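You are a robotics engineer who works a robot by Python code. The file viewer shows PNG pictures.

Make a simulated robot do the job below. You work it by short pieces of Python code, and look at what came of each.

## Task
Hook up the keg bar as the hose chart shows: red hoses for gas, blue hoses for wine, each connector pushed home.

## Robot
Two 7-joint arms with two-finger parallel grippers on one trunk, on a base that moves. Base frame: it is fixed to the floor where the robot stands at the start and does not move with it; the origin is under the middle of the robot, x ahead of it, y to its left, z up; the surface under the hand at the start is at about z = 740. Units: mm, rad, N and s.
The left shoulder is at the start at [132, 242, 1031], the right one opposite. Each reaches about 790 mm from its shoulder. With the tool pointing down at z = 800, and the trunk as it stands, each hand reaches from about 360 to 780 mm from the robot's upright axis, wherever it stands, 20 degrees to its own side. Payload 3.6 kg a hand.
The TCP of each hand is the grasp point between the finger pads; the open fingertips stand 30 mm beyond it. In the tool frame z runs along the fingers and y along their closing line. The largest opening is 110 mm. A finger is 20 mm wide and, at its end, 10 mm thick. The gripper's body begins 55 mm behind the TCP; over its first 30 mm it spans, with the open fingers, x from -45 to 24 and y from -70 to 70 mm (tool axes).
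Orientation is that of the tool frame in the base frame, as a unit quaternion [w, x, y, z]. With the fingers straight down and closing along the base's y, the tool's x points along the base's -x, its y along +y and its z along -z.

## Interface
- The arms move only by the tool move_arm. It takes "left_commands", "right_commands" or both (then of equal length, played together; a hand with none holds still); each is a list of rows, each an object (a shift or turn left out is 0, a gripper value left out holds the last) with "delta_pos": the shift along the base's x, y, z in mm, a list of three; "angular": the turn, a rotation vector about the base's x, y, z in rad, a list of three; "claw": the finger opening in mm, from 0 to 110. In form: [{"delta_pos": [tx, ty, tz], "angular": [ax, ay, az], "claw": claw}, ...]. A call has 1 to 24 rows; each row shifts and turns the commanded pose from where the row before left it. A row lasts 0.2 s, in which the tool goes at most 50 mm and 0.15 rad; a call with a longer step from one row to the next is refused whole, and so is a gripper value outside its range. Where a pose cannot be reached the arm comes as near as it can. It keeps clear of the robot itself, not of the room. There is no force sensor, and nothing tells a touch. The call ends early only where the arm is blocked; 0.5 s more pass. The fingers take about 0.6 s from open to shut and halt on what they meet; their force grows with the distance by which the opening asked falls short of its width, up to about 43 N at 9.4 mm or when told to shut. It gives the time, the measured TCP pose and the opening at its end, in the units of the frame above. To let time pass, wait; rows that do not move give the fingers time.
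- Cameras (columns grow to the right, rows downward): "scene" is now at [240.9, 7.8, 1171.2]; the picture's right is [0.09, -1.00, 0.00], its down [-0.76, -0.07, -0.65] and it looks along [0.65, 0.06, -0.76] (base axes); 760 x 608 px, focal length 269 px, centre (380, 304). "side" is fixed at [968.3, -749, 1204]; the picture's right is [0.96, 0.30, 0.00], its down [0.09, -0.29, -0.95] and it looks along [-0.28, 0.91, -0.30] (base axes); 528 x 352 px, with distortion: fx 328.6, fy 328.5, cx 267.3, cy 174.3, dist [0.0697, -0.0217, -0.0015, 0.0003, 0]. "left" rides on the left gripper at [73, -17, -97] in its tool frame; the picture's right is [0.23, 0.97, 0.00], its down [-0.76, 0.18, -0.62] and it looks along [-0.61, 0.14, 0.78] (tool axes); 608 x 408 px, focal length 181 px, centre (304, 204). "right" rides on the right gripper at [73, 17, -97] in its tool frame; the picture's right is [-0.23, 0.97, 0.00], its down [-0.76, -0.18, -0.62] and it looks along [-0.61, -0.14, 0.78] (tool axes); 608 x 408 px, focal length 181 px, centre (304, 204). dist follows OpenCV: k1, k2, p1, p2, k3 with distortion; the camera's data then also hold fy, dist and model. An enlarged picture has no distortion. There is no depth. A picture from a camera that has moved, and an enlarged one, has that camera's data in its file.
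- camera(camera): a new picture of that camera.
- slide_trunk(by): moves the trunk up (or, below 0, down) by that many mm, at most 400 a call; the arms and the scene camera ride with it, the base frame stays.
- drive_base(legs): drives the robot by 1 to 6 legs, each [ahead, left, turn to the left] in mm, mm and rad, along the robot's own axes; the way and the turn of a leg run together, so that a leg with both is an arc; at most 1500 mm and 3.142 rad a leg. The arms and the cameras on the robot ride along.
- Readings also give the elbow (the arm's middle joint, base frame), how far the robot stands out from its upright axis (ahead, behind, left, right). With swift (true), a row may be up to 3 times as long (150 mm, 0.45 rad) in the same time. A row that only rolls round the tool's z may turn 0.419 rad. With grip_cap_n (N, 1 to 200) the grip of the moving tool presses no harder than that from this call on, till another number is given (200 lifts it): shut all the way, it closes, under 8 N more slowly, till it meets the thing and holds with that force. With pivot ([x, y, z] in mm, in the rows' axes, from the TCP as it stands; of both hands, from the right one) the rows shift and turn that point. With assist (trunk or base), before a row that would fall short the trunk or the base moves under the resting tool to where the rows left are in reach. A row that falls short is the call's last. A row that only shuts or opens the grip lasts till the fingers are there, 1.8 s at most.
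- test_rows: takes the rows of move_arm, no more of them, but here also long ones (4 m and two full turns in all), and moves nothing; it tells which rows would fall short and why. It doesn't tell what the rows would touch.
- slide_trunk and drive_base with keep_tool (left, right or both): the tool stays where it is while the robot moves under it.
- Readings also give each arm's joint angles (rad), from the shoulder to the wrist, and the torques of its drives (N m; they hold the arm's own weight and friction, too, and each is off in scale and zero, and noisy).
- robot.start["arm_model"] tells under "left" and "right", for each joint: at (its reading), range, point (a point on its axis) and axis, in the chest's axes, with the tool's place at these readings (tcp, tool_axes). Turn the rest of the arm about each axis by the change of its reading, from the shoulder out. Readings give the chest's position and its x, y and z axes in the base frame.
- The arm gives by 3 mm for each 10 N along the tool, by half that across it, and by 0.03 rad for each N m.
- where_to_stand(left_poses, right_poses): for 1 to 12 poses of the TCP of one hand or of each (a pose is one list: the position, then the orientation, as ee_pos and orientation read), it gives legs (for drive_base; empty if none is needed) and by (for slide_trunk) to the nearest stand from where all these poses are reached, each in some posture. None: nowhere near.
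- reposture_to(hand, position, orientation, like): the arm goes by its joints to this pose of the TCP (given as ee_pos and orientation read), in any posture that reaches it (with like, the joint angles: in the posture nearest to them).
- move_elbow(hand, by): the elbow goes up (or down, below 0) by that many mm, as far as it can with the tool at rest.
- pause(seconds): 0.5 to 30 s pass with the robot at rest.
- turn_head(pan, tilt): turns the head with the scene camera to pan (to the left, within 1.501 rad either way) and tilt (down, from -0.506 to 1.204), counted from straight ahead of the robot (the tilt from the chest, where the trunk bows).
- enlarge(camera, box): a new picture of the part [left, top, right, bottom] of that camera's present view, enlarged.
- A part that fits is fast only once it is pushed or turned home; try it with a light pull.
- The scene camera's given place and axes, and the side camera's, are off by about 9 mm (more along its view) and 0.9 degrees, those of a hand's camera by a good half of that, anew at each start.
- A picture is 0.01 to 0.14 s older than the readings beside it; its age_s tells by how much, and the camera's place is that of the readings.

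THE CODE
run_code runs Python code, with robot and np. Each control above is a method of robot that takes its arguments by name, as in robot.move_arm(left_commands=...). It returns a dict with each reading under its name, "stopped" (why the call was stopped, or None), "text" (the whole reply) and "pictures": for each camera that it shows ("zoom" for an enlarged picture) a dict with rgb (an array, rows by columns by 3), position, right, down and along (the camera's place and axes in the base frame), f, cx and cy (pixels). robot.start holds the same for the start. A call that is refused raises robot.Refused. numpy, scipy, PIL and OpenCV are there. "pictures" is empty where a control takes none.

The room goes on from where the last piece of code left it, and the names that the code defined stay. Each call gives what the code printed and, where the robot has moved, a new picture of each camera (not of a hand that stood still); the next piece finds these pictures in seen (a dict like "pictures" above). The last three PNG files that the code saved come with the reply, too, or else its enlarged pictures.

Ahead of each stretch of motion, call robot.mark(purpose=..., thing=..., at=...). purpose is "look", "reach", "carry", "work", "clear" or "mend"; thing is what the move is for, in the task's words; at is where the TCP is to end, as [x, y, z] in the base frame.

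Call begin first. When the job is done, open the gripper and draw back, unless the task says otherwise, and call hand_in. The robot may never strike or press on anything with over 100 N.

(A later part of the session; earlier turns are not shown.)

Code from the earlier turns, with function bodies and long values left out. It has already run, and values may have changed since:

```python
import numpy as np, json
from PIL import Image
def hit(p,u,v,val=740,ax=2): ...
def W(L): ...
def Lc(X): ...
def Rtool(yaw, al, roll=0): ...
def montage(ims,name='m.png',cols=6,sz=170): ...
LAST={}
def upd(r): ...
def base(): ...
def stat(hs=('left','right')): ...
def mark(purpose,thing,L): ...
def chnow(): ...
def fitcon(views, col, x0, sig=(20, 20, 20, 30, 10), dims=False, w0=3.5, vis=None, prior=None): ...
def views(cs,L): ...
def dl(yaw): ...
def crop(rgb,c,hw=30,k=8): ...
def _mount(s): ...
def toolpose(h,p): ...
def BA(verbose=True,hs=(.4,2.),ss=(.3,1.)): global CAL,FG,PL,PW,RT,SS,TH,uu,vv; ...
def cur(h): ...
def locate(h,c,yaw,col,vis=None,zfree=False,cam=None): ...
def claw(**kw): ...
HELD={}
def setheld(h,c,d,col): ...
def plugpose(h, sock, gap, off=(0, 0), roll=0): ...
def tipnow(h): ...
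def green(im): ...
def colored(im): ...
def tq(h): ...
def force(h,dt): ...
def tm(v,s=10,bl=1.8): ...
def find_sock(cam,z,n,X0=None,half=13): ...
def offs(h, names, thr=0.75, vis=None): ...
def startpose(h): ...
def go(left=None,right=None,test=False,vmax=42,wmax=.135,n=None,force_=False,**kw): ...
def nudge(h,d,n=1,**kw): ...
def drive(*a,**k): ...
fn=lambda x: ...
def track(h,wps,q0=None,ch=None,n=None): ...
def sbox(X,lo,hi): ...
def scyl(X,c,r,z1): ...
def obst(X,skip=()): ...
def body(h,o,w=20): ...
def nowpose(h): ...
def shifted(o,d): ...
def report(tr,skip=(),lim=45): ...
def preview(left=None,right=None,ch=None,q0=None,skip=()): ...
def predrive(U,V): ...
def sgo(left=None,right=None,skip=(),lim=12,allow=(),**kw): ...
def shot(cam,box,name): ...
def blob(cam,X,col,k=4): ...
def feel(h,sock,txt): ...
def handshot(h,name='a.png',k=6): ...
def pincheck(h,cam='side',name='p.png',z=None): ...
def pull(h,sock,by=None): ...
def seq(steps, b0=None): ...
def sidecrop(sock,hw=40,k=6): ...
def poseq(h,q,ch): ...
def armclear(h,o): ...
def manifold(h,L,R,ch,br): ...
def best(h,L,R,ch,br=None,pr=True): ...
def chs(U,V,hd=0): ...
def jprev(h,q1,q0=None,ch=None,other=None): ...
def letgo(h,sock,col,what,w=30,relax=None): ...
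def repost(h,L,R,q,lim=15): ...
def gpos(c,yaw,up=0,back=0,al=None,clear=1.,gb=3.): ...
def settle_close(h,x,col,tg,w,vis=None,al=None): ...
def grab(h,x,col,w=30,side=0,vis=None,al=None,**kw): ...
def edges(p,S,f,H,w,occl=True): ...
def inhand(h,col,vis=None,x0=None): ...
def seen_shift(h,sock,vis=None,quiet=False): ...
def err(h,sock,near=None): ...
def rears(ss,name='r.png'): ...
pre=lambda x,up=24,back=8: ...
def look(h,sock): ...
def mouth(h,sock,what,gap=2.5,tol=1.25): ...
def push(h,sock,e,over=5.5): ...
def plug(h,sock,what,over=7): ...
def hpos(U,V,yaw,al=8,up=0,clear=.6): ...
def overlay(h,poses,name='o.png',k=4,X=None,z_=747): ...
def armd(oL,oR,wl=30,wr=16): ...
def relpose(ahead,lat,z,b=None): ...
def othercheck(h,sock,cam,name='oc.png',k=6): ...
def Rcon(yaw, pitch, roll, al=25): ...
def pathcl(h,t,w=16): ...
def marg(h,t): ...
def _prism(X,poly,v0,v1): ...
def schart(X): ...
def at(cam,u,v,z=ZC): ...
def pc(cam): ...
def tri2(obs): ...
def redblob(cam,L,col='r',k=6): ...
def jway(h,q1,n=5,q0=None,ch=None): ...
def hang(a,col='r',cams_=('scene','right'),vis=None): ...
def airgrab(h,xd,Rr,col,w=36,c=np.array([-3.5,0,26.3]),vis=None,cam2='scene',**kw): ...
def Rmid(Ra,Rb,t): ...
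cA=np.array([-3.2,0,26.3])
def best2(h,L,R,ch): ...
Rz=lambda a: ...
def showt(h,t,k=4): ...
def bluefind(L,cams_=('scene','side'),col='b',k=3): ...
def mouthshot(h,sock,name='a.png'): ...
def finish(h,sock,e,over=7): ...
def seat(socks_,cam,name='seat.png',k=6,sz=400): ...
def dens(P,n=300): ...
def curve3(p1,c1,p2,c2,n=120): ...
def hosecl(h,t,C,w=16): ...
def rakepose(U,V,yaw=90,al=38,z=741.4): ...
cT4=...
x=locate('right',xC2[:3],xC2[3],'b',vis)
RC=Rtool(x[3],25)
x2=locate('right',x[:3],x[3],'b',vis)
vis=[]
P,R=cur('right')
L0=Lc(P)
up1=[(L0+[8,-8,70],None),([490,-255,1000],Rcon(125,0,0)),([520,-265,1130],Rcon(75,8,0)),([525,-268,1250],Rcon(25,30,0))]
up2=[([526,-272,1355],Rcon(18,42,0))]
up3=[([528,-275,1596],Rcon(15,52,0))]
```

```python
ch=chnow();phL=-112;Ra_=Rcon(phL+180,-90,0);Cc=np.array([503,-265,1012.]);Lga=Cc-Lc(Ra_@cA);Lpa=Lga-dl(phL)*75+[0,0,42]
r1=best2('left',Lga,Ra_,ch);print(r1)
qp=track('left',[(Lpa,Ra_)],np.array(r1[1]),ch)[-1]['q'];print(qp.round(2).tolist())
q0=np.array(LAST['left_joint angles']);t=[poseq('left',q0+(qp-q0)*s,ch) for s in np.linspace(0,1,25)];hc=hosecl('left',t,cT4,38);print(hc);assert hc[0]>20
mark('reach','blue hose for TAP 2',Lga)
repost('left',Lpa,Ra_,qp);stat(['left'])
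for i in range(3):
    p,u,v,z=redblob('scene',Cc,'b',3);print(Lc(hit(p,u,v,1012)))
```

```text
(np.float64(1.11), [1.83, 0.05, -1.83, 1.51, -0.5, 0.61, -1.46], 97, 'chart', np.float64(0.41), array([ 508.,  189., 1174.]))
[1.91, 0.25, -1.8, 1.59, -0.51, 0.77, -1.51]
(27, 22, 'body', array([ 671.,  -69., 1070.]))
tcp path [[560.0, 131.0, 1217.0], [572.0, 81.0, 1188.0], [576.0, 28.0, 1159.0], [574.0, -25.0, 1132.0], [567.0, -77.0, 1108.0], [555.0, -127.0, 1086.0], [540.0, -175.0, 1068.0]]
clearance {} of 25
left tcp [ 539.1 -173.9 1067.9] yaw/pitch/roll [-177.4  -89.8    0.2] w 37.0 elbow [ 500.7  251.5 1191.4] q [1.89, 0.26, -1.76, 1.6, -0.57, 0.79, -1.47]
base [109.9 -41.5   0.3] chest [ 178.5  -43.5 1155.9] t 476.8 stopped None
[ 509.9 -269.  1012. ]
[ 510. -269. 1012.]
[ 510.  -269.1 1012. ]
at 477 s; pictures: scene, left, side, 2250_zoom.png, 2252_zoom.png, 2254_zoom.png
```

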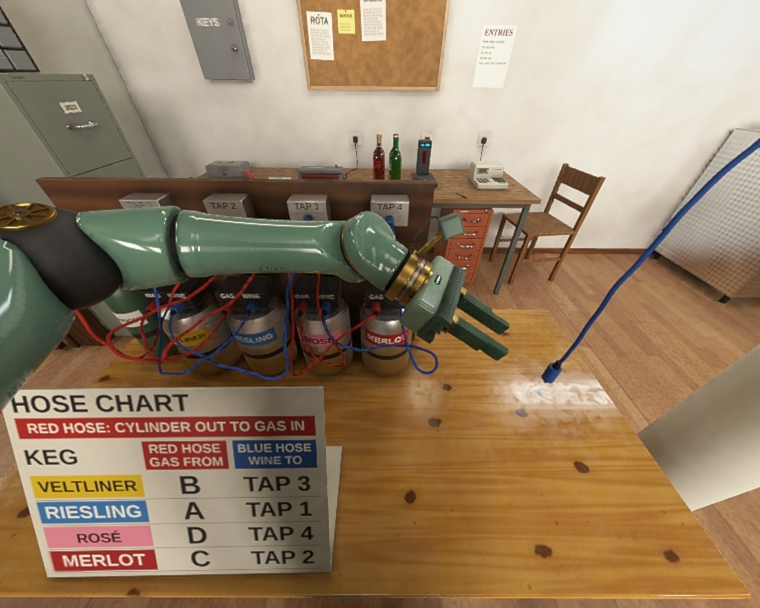

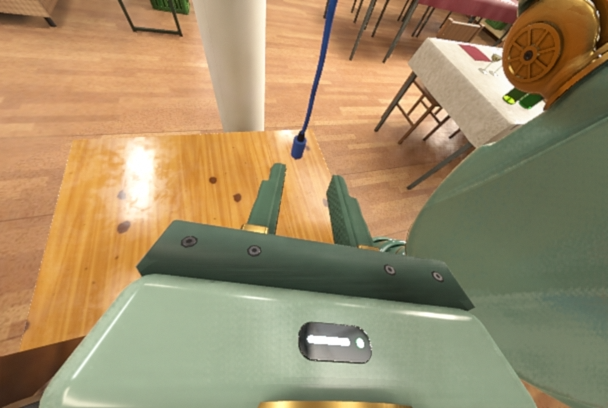

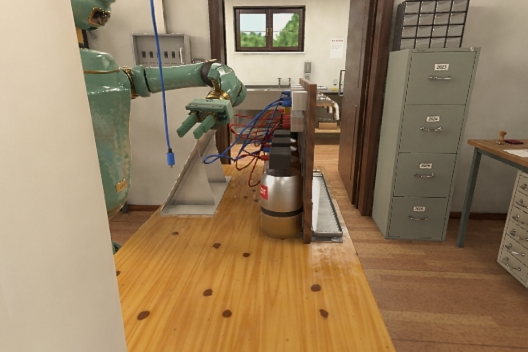

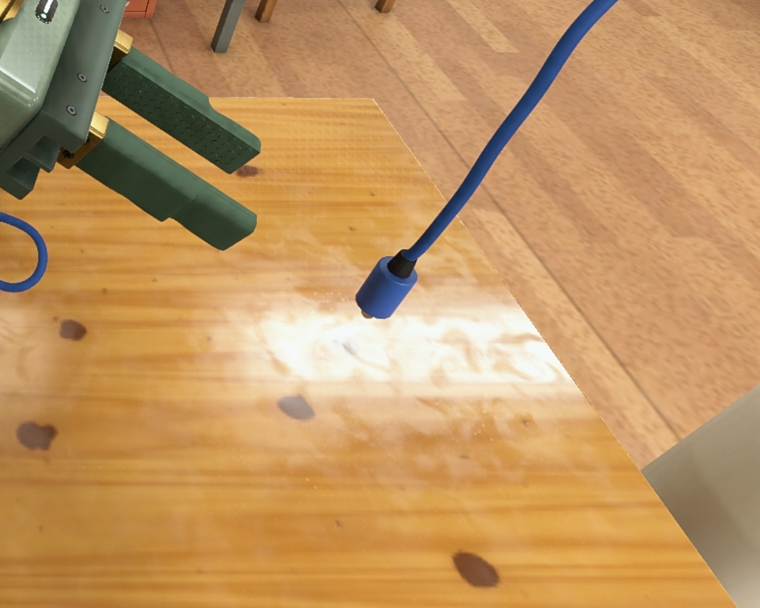

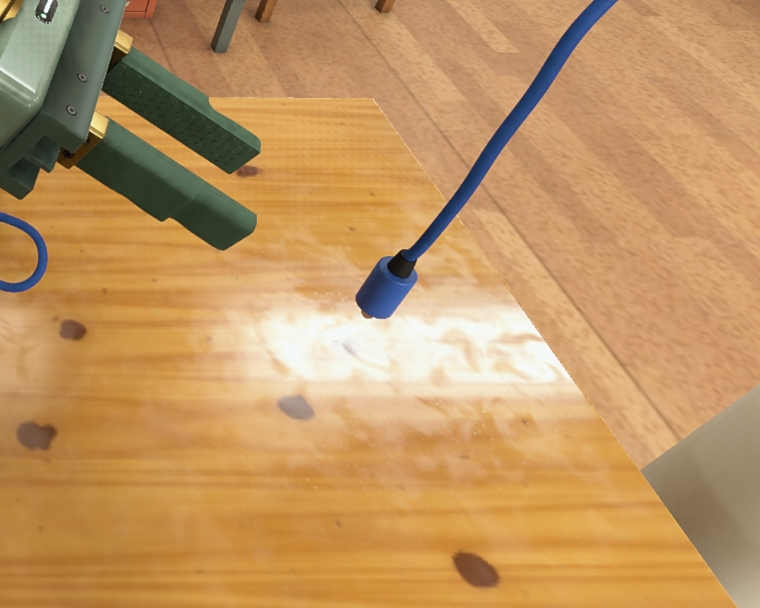

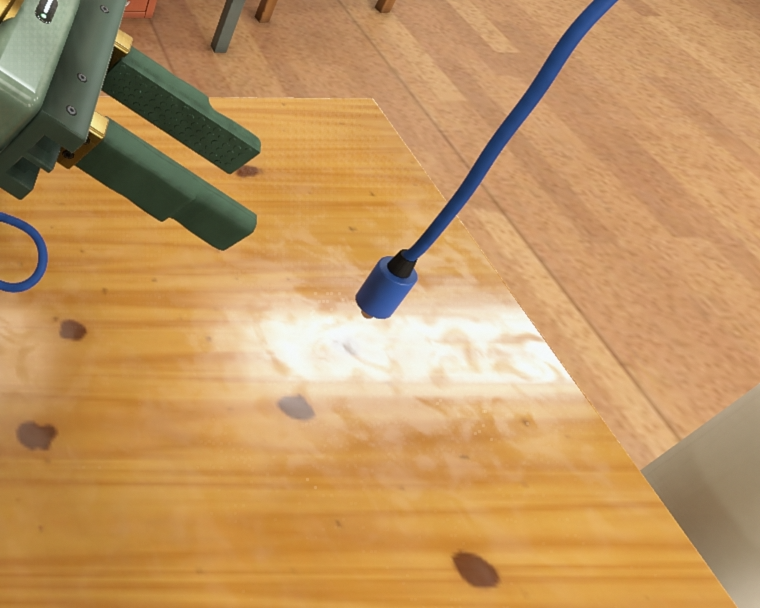

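```python
vis=[]
for i in range(2):
    a=bluefind([510,-269,1012],('scene','left'),'b',k=4)[0]
    xd=fitcon(views(['scene','side','left'],a),'b',np.r_[a,0,-89],sig=(20,20,20,180,5),w0=4,vis=vis);print(LAST['time'],a,xd)
    if i<1: upd(robot.pause(seconds=.7))
montage(vis,cols=3,sz=250)
```

```text
476.8 [ 509.8 -268.7 1011.7] [ 509.7 -268.  1015.8    8.4  -89.7]
477.6 [ 510.2 -268.9 1011.5] [ 510.1 -268.  1015.7   -6.7  -90. ]
at 478 s; pictures: scene, side, m.png
```

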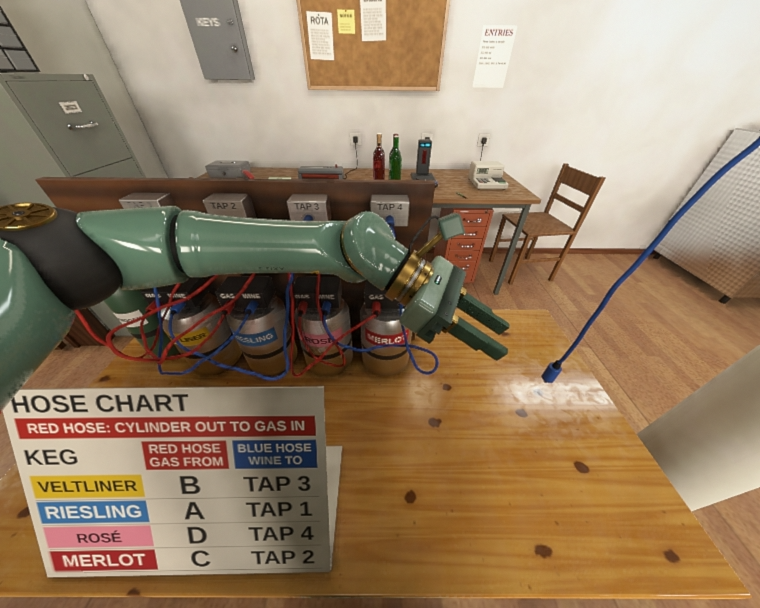

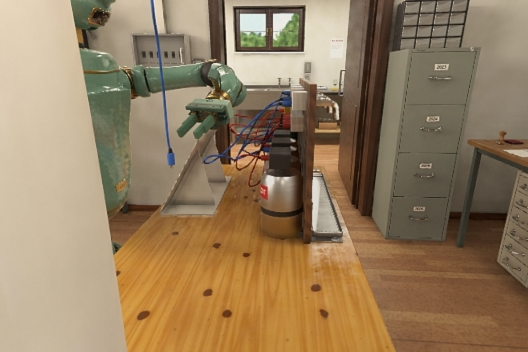

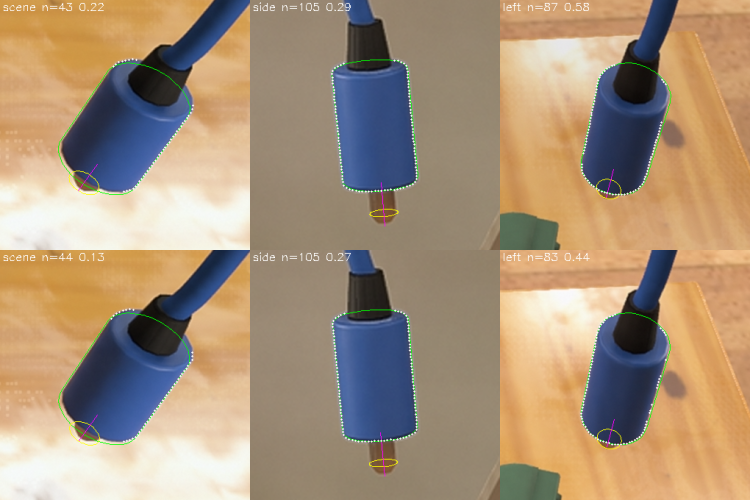

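```python
vis=[];airgrab('left',xd,Ra_,'b',vis=vis,cam2='side');montage(vis,cols=4,sz=300);stat()
for B in(None,(112,40,0),(112,80,0)):
    ch=chnow() if B is None else chs(*B)
    for roll in(0,-20,20): print(B,roll,best2('left',*plugpose('left','T2',-12,roll=roll),ch))
    print('   MerW',best2('right',*plugpose('right','MerW',-12,roll=55),ch))
```

```text
clearance {} of 5
seen [ 510.6 -268.5 1015.9   -4.4  -92. ] in tool [-2.7 -0.1 26. ]
left in hand [-3.15, 0.0, 25.76] tilt 25.0 skew -0.0
width 13.7 front clearance 5.0
left tcp [ 519.2 -248.2 1029.9] yaw/pitch/roll [  8.9 -89.9  -0.1] w 13.7 elbow [ 509.8  186.  1165.8] q [1.81, 0.05, -1.78, 1.48, -0.59, 0.65, -1.41]
right tcp [ 527.9 -274.6 1596.6] yaw/pitch/roll [15.3 51.7 -0.1] w 14.1 elbow [ 336.2 -449.6 1383. ] q [2.72, 0.64, -1.05, 1.31, 2.09, -2.01, 1.19]
base [109.9 -41.5   0.3] chest [ 178.6  -43.6 1155.9] t 480.0 stopped None
None 0 (np.float64(0.37), [1.49, 0.43, -0.46, 1.36, 2.66, 2.73, 2.3], 49, 'chart', np.float64(0.13), array([ 482.,  317., 1104.]))
None -20 (np.float64(0.35), [1.4, 0.36, -0.12, 1.32, 2.7, 2.73, 2.3], 25, 'chart', np.float64(0.13), array([ 482.,  305., 1081.]))
None 20 (np.float64(0.42), [1.64, 0.49, -0.87, 1.39, 2.72, 2.68, 2.4], 73, 'tap', np.float64(0.14), array([ 482.,  327., 1139.]))
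   MerW (1.12, [1.25, 0.69, -1.15, 1.77, 1.57, -0.83, 1.35], 80, 'keg', np.float64(0.63), array([ 431., -463., 1040.]))
(112, 40, 0) 0 (np.float64(0.63), [2.42, 0.48, -2.17, 1.36, -1.62, 1.36, -2.78], 79, 'tap', np.float64(0.22), array([ 432.,  405., 1318.]))
(112, 40, 0) -20 (np.float64(0.62), [2.25, 0.7, -1.9, 1.39, -1.57, 1.29, -2.78], 73, 'tap', np.float64(0.22), array([ 426.,  460., 1267.]))
(112, 40, 0) 20 (np.float64(0.56), [2.49, 0.26, -2.35, 1.33, -1.71, 1.46, -2.81], 73, 'tap', np.float64(0.19), array([ 437.,  341., 1344.]))
   MerW (1.12, [1.24, 0.88, -1.13, 1.75, 1.87, -0.81, 1.05], 80, 'keg', np.float64(0.61), array([ 393., -426., 1057.]))
(112, 80, 0) 0 (np.float64(0.79), [2.41, 0.39, -2.15, 1.33, -1.61, 1.36, -2.72], 79, 'tap', np.float64(0.28), array([ 441.,  419., 1321.]))
(112, 80, 0) -20 (np.float64(0.88), [2.24, 0.62, -1.88, 1.39, -1.59, 1.27, -2.69], 73, 'tap', np.float64(0.32), array([ 439.,  480., 1271.]))
(112, 80, 0) 20 (np.float64(0.61), [2.47, 0.16, -2.34, 1.26, -1.68, 1.49, -2.79], 73, 'tap', np.float64(0.21), array([ 443.,  349., 1343.]))
   MerW (np.float64(1.12), [1.28, 0.98, -1.19, 1.73, 2.05, -0.79, 0.87], 80, 'keg', np.float64(0.59), array([ 376., -405., 1073.]))
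at 480 s; pictures: scene, left, side, m.png
```

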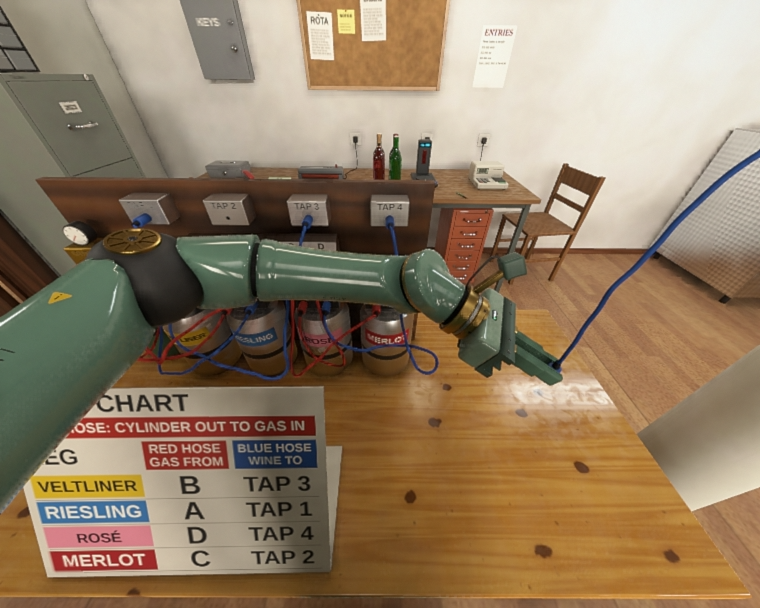

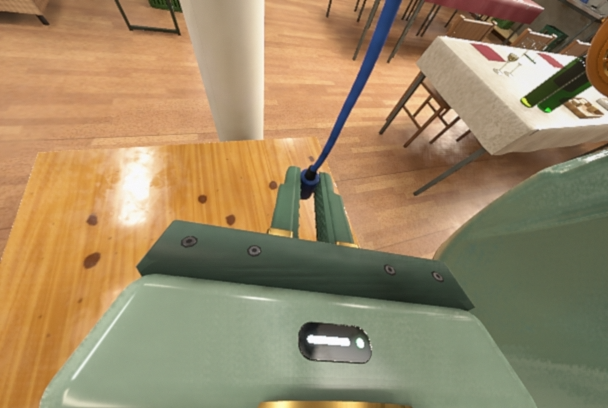

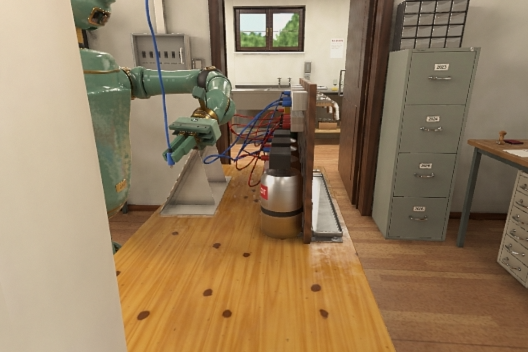

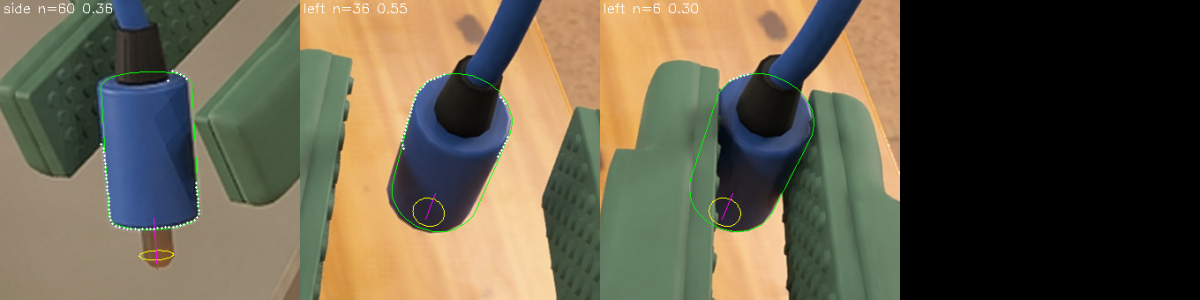

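```python
b=base();B8=(112,70,0);RLc=Rtool(b[2],25)
wl=[([530,-170,1140],Rmid(Ra_,RLc,.3)),([560,-50,1250],Rmid(Ra_,RLc,.75)),(relpose(480,70,1300),RLc)]
wr=[([545,-290,1510],Rcon(12,35,0)),([565,-285,1400],Rcon(6,12,0)),(relpose(470,-215,1300),RLc)]
Lk,Rk=plugpose('right','MerW',14,roll=55);Lt,Rt=plugpose('left','T2',14);print(Lk,Lt)
inR=[([620,-220,1150],Rtool(0,25,20)),([655,-215,1010],Rtool(0,25,48)),(Lk+[-2,-55,8],Rk),(Lk,Rk)];inL=[([640,130,1250],Rt),([650,125,1205],Rt)]
seq([dict(left=wl,right=wr),('drive',)+B8,dict(left=inL,right=inR,skip=('MerW',)),dict(right=[(Lk+[24,0,0],Rk)],skip=('MerW',)),dict(left=[(Lt+[-15,-20,25],Rt),(Lt,Rt),(Lt+[24,0,0],Rt)],skip=('T2',))])
n=max(len(track('left',wl)),len(track('right',wr)));print([int(np.linalg.norm(a['P']-b_['P'])) for a,b_ in zip(track('left',wl,None,None,n),track('right',wr,None,None,n))])
```

```text
[666.1 -99.7 973.4] [ 726.6  244.7 1138.1]
0 left ok [2.87, 0.28, -2.04, 1.51, -1.41, 1.7, -2.65] elbow [ 341.  261. 1423.] margin 0.1 j 1 |q6| 0.71
0 right ok [2.58, 0.74, -1.6, 1.7, 2.68, -2.21, 1.77] elbow [ 369. -473. 1337.] margin 0.18 j 5 |q6| 2.03
  clearance {} of 27
1 drive clearance {} of 20
2 left ok [2.66, 0.24, -2.08, 1.55, -1.49, 1.46, -2.47] elbow [ 400.  359. 1388.] margin 0.11 j 1 |q6| 1.46
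2 right ok [1.52, 1.06, -1.53, 1.87, 2.04, -0.57, 0.88] elbow [ 374. -431. 1113.] margin 0.24 j 5 |q6| 0.57
  clearance {('right', 'keg'): (32, 'finger', 21), ('right', 'plugs'): (29, 'finger', 21)} of 22
3 right ok [1.51, 1.0, -1.51, 1.76, 2.11, -0.62, 0.81] elbow [ 388. -421. 1109.] margin 0.7 j 4 |q6| 0.59
  clearance {('right', 'keg'): (8, 'finger', 1), ('right', 'plugs'): (27, 'finger', 0)} of 2
4 left ok [2.45, 0.41, -2.22, 1.38, -1.56, 1.31, -2.72] elbow [ 436.  413. 1330.] margin 0.29 j 7 |q6| 1.31
  clearance {('right', 'keg'): (8, 'finger', 9), ('right', 'plugs'): (27, 'finger', 0), ('left', 'tap'): (7, 'finger', 9), ('left', 'panel'): (41, 'finger', 9), ('left', 'man'): (43, 'finger', 9)} of 10
[543, 519, 496, 473, 450, 428, 407, 386, 370, 355, 341, 327, 315, 304, 293, 285, 277, 271, 264, 259, 258, 258, 261, 264, 270, 277, 285]
at 480 s; pictures: none, as the robot has not moved
```

```python
mark('carry','blue hose to MERLOT wine',Lk)
sgo(left=wl,right=wr);stat()
pincheck('left');Image.open('p.png').save('p1.png');pincheck('right')
```

```text
clearance {} of 27
left tcp [ 588.    30.6 1301.2] yaw/pitch/roll [ 0.2 -0.1  0. ] w 13.8 elbow [ 364.7  274.1 1406. ] q [2.76, 0.32, -1.87, 1.51, -1.6, 1.84, -2.64]
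right tcp [ 580.3 -254.1 1299.4] yaw/pitch/roll [0.3 0.1 0.1] w 14.1 elbow [ 364.5 -474.6 1337.2] q [2.59, 0.75, -1.62, 1.71, 2.67, -2.19, 1.75]
base [109.9 -41.5   0.3] chest [ 178.7  -43.4 1155.6] t 484.3 stopped None
px/mm 17.11701338668591
px/mm 24.198915374100782
at 484 s; pictures: scene, right, left, side, p1.png, p.png
```

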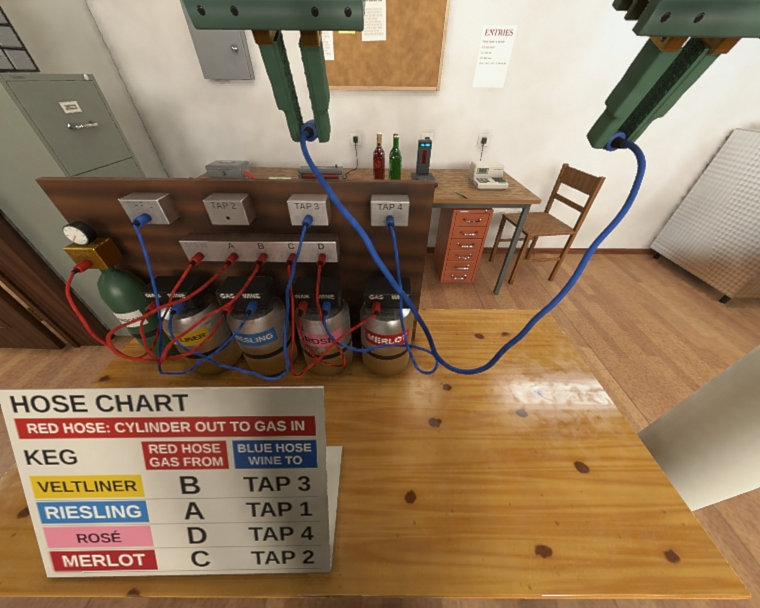

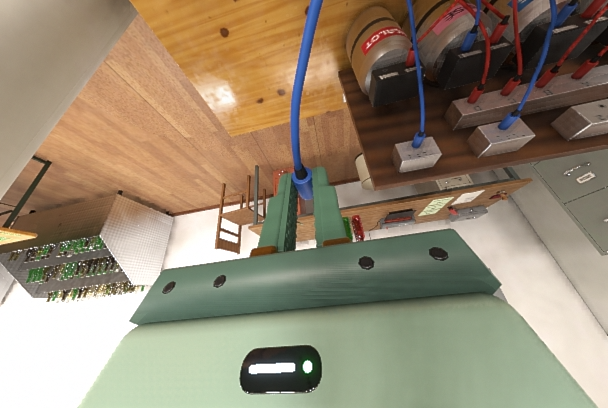

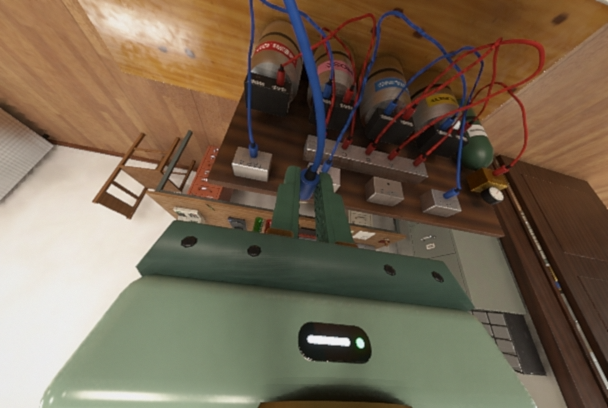

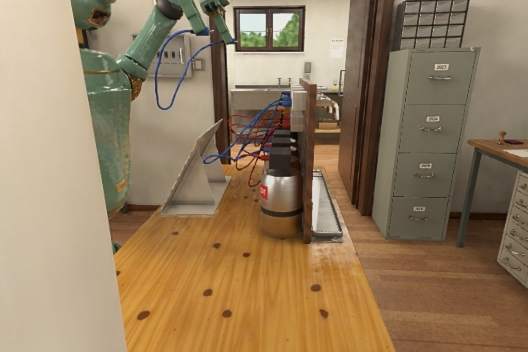

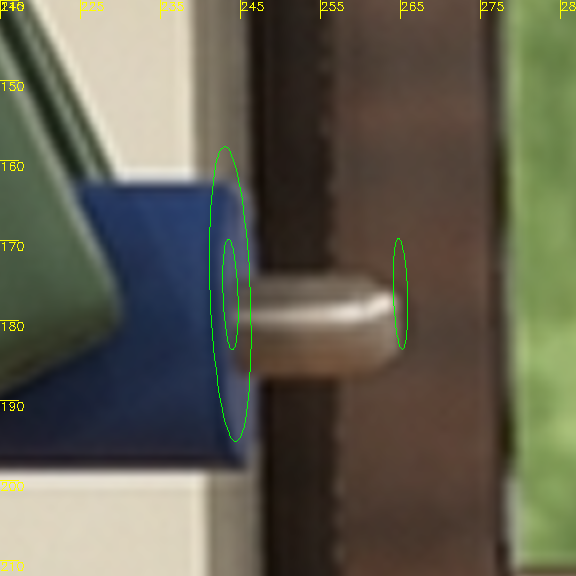

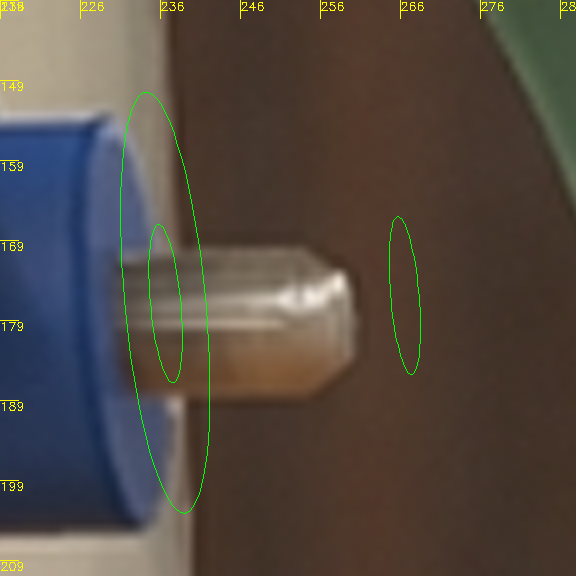

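```python
drive(*B8)
a=np.radians(24.5);HELD['right']['d']=np.array([-np.cos(a),0,np.sin(a)])
Lk,Rk=plugpose('right','MerW',14,roll=55)
inR=[([620,-220,1150],Rtool(0,25,20)),([655,-215,1010],Rtool(0,25,48)),(Lk+[-2,-60,8],Rk)];inL=[([640,130,1250],Rt),([655,125,1205],Rt)]
print(hosecl('right',track('right',inR+[(Lk,Rk)]),cT4))
sgo(left=inL,right=inR,skip=('MerW',),vmax=34);stat()
shot('scene',[330,170,620,420],'c.png');
```

```text
(21, 21, 'cam', array([ 552., -125.,  979.]))
clearance {} of 19
left tcp [ 656.2  123.5 1205.4] yaw/pitch/roll [-0.2 -0.   0. ] w 13.8 elbow [ 425.8  369.4 1359.3] q [2.53, 0.28, -1.92, 1.51, -1.7, 1.62, -2.49]
right tcp [ 663.1 -159.9  981.6] yaw/pitch/roll [ 0.3 -0.3 54.9] w 14.1 elbow [ 335.4 -450.8 1119.1] q [1.51, 1.19, -1.5, 1.83, 2.3, -0.67, 0.64]
base [116.6  68.4  -0.1] chest [ 180.7   69.5 1154.2] t 489.3 stopped None
at 490 s; pictures: scene, right, left, side, c.png
```

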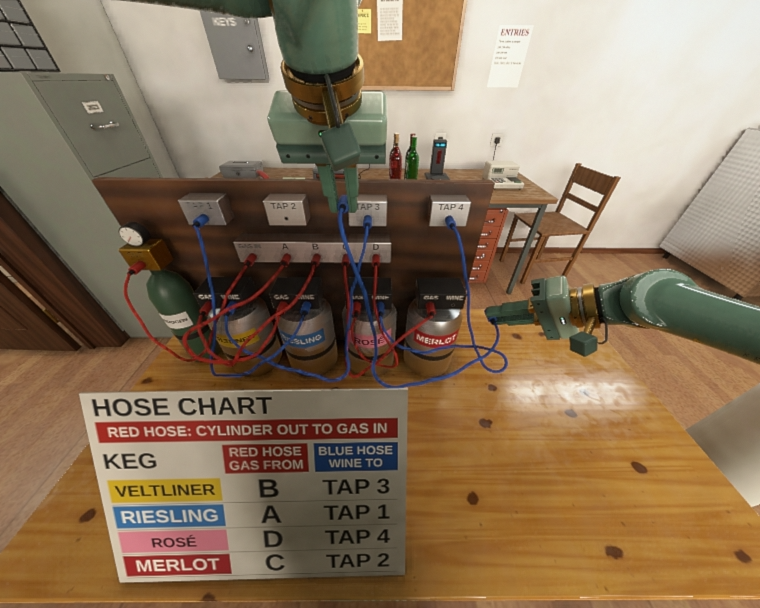

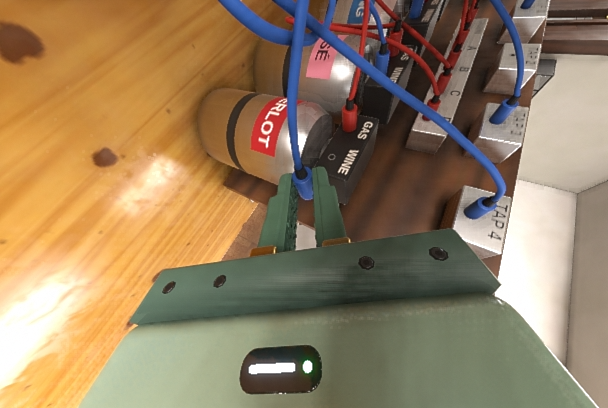

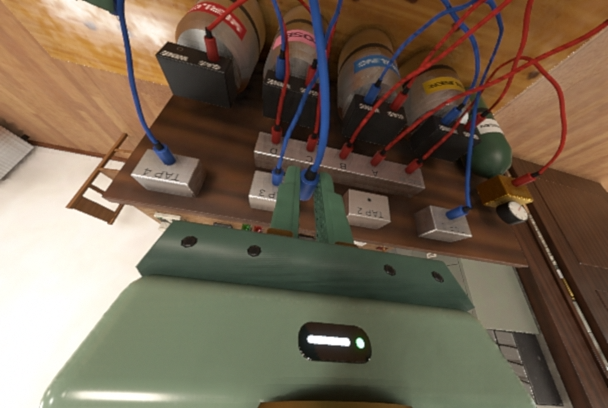

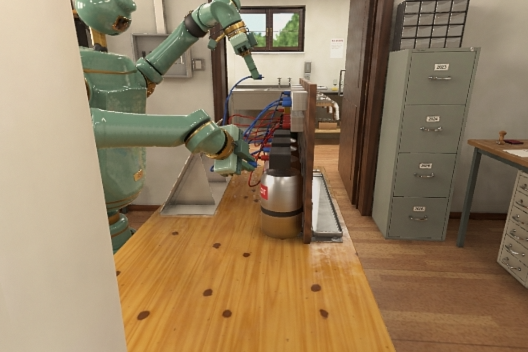

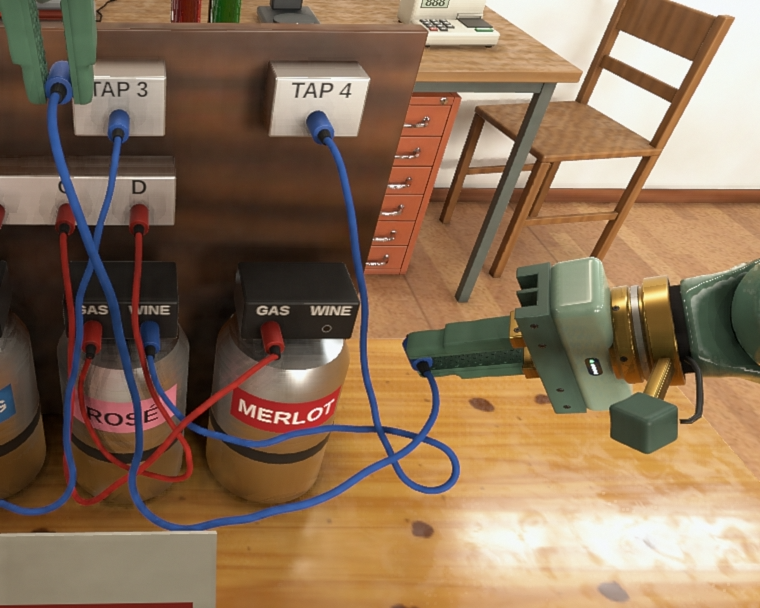

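```python
sgo(right=[(Lk+[-2,-20,2],Rk),(Lk,Rk)],skip=('MerW',),vmax=18)
IH=look('right','MerW');stat(['right']);mouthshot('right','MerW');othercheck('right','MerW','scene')
```

```text
clearance {('right', 'keg'): (32, 'finger', 3), ('right', 'plugs'): (29, 'finger', 3)} of 4
right in hand [-2.81, 0.31, 28.76] tilt 23.0 skew -1.0
  MerW 0.87 [-0.4  1.3] -> [ 0.5 -0.2  1.1]
tip - socket [-14.2  -1.8   0.3]
px/mm 17.264304642854473
right tcp [ 666.  -101.5  974.7] yaw/pitch/roll [ 0.3 -0.3 55. ] w 14.1 elbow [ 368.8 -432.7 1119.4] q [1.56, 1.07, -1.58, 1.88, 2.03, -0.54, 0.88]
base [116.6  68.4  -0.1] chest [ 180.8   69.6 1154.2] t 491.2 stopped None
at 491 s; pictures: scene, right, side, p.png, a.png, oc.png
```

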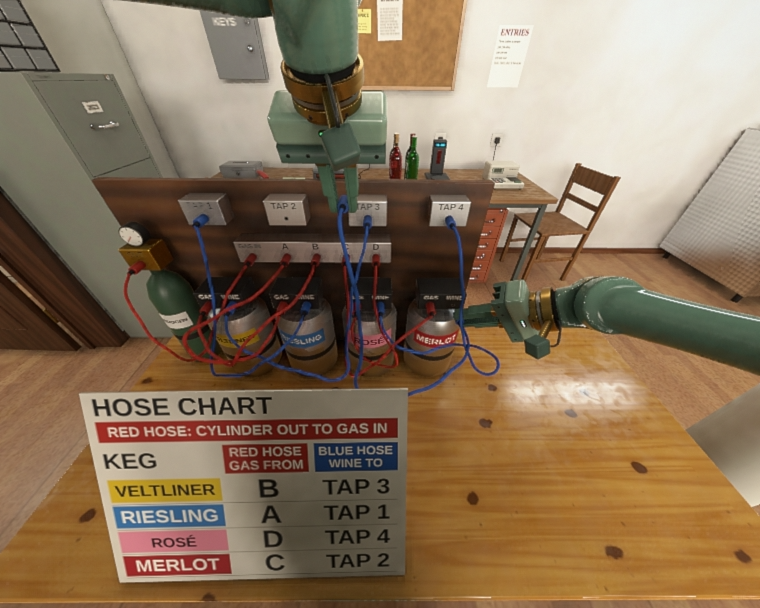

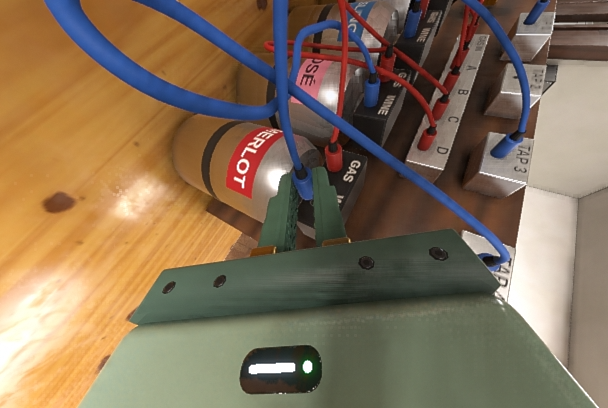

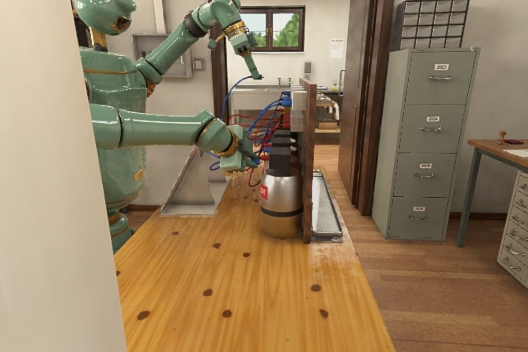

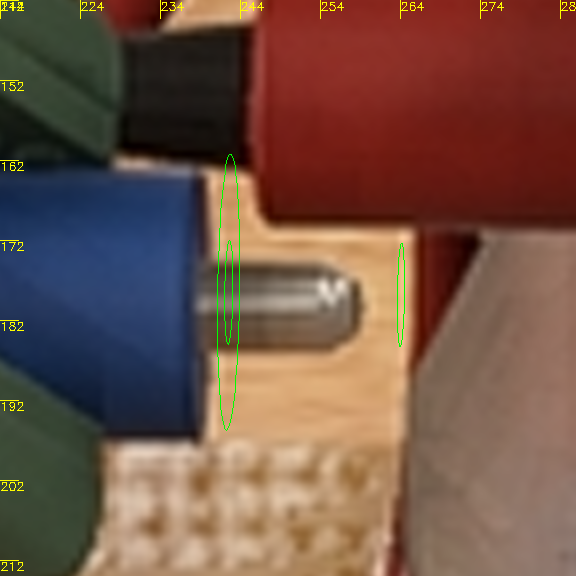

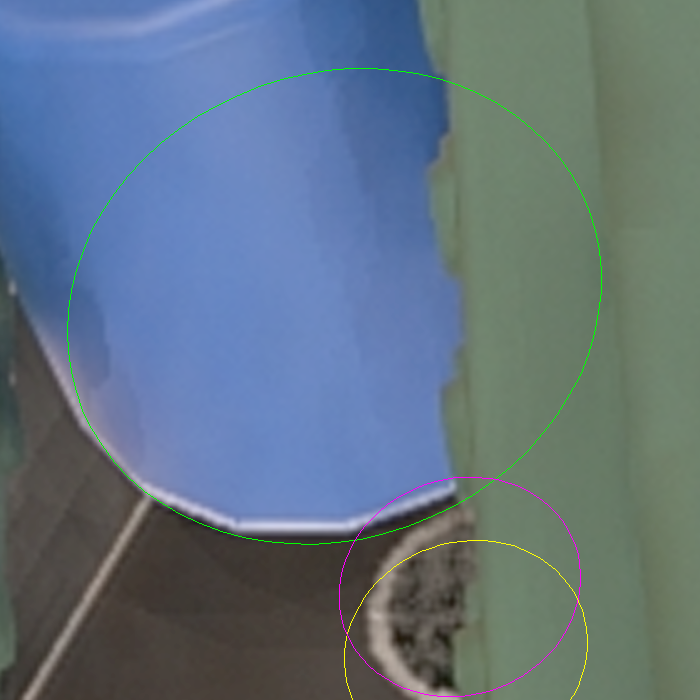

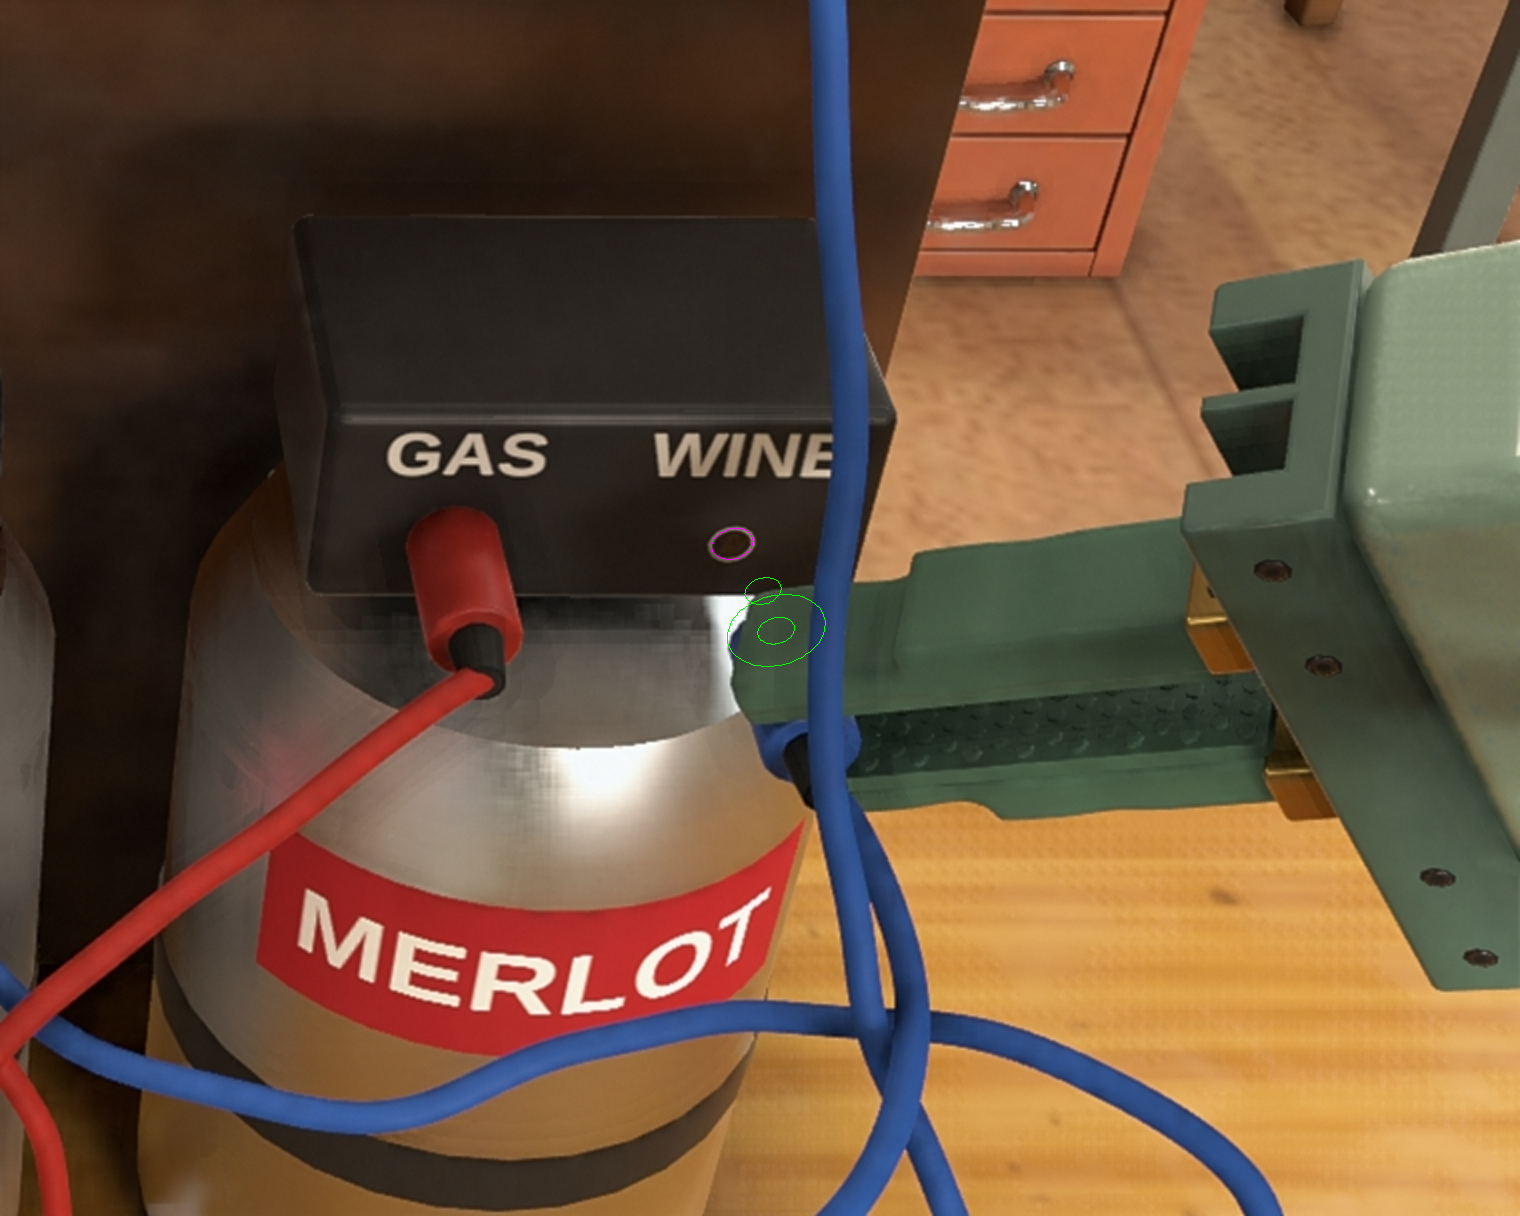

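```python
H=HELD['right'];H['c']=H['c']-1.2*H['d']
L,R=plugpose('right','MerW',3.5,off=(0.8,0.3),roll=55)
print(L, Lc(cur('right')[0]))
mark('work','blue hose connector into MERLOT wine socket',L+[12,0,0])
go(right=[(L,R)],vmax=9)
e=err('right','MerW');mouthshot('right','MerW');pincheck('right')
```

```text
[677.5 -98.8 973.6] [ 666.  -101.5  974.7]
  (MerW 0.60) -> [0. 0. 0.]
right MerW tip - socket [-3.9  0.7  1.5]
px/mm 17.22756121351473
at 492 s; pictures: scene, right, side, a.png, p.png
```

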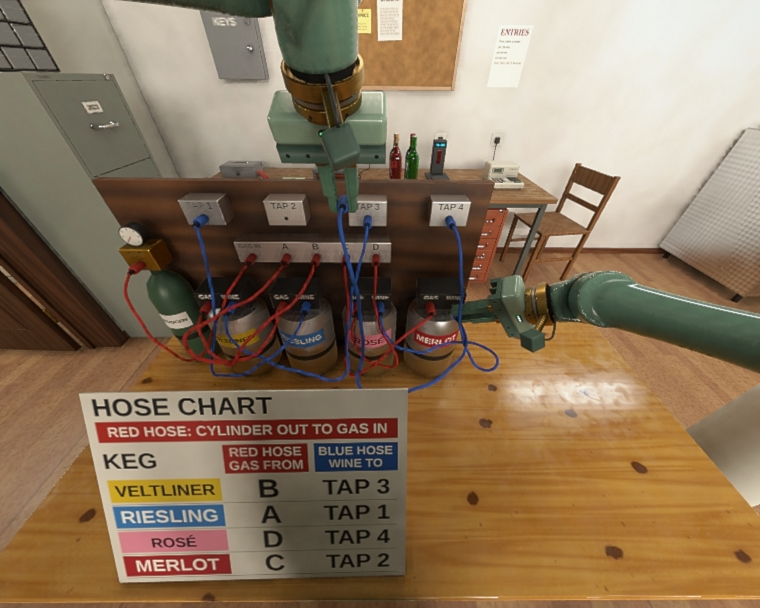

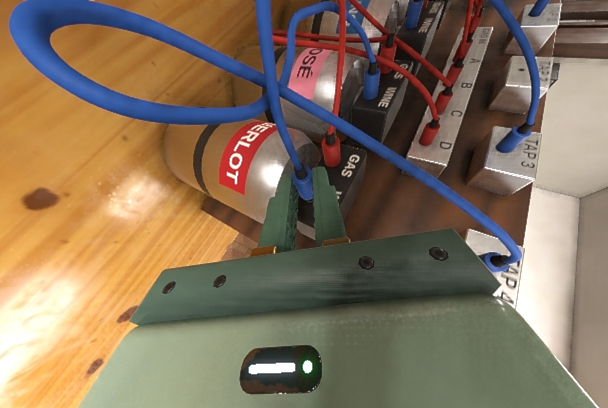

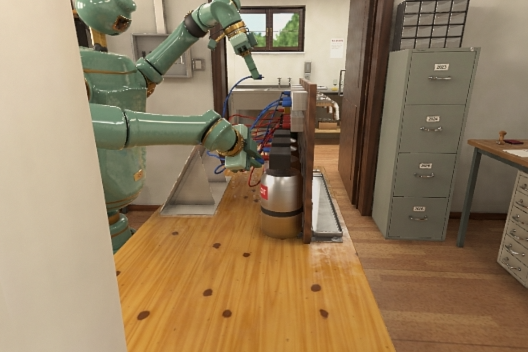

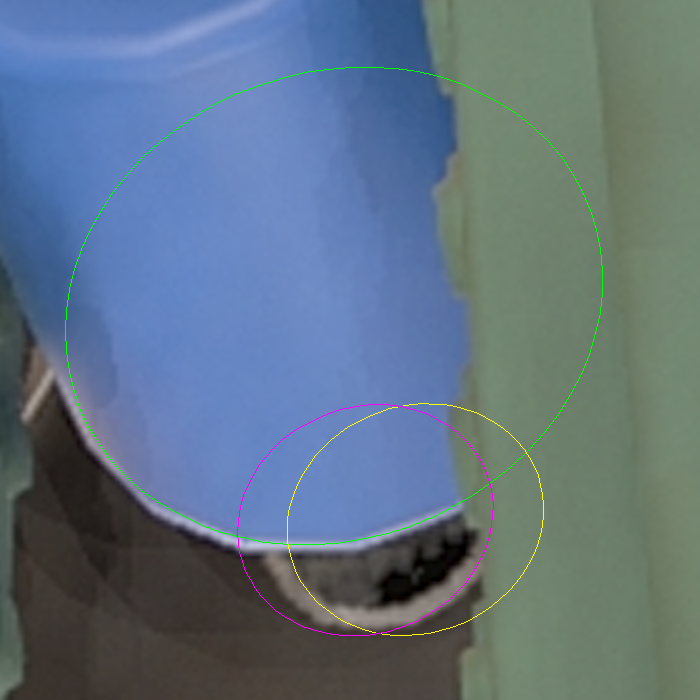

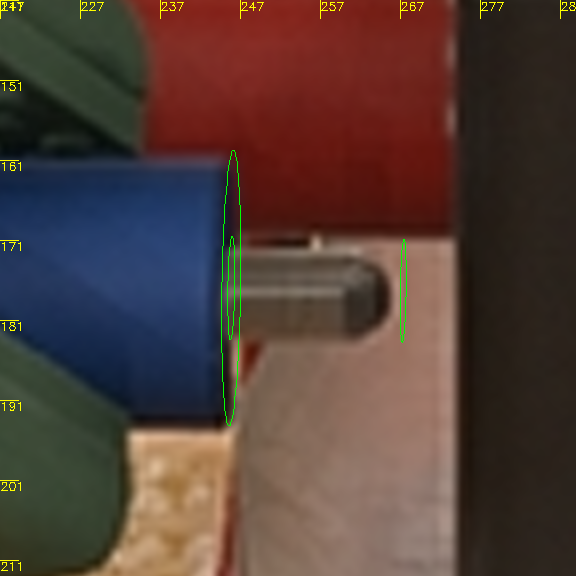

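```python
d,F=finish('right','MerW',(-4.2,0.8,1.5),over=7.5)
pincheck('right')
```

```text
push tip [10.5  0.2  1.3] force [12.7 -0.4  0.3] 
px/mm 17.24976374018268
at 493 s; pictures: scene, right, side, a.png, p.png
```

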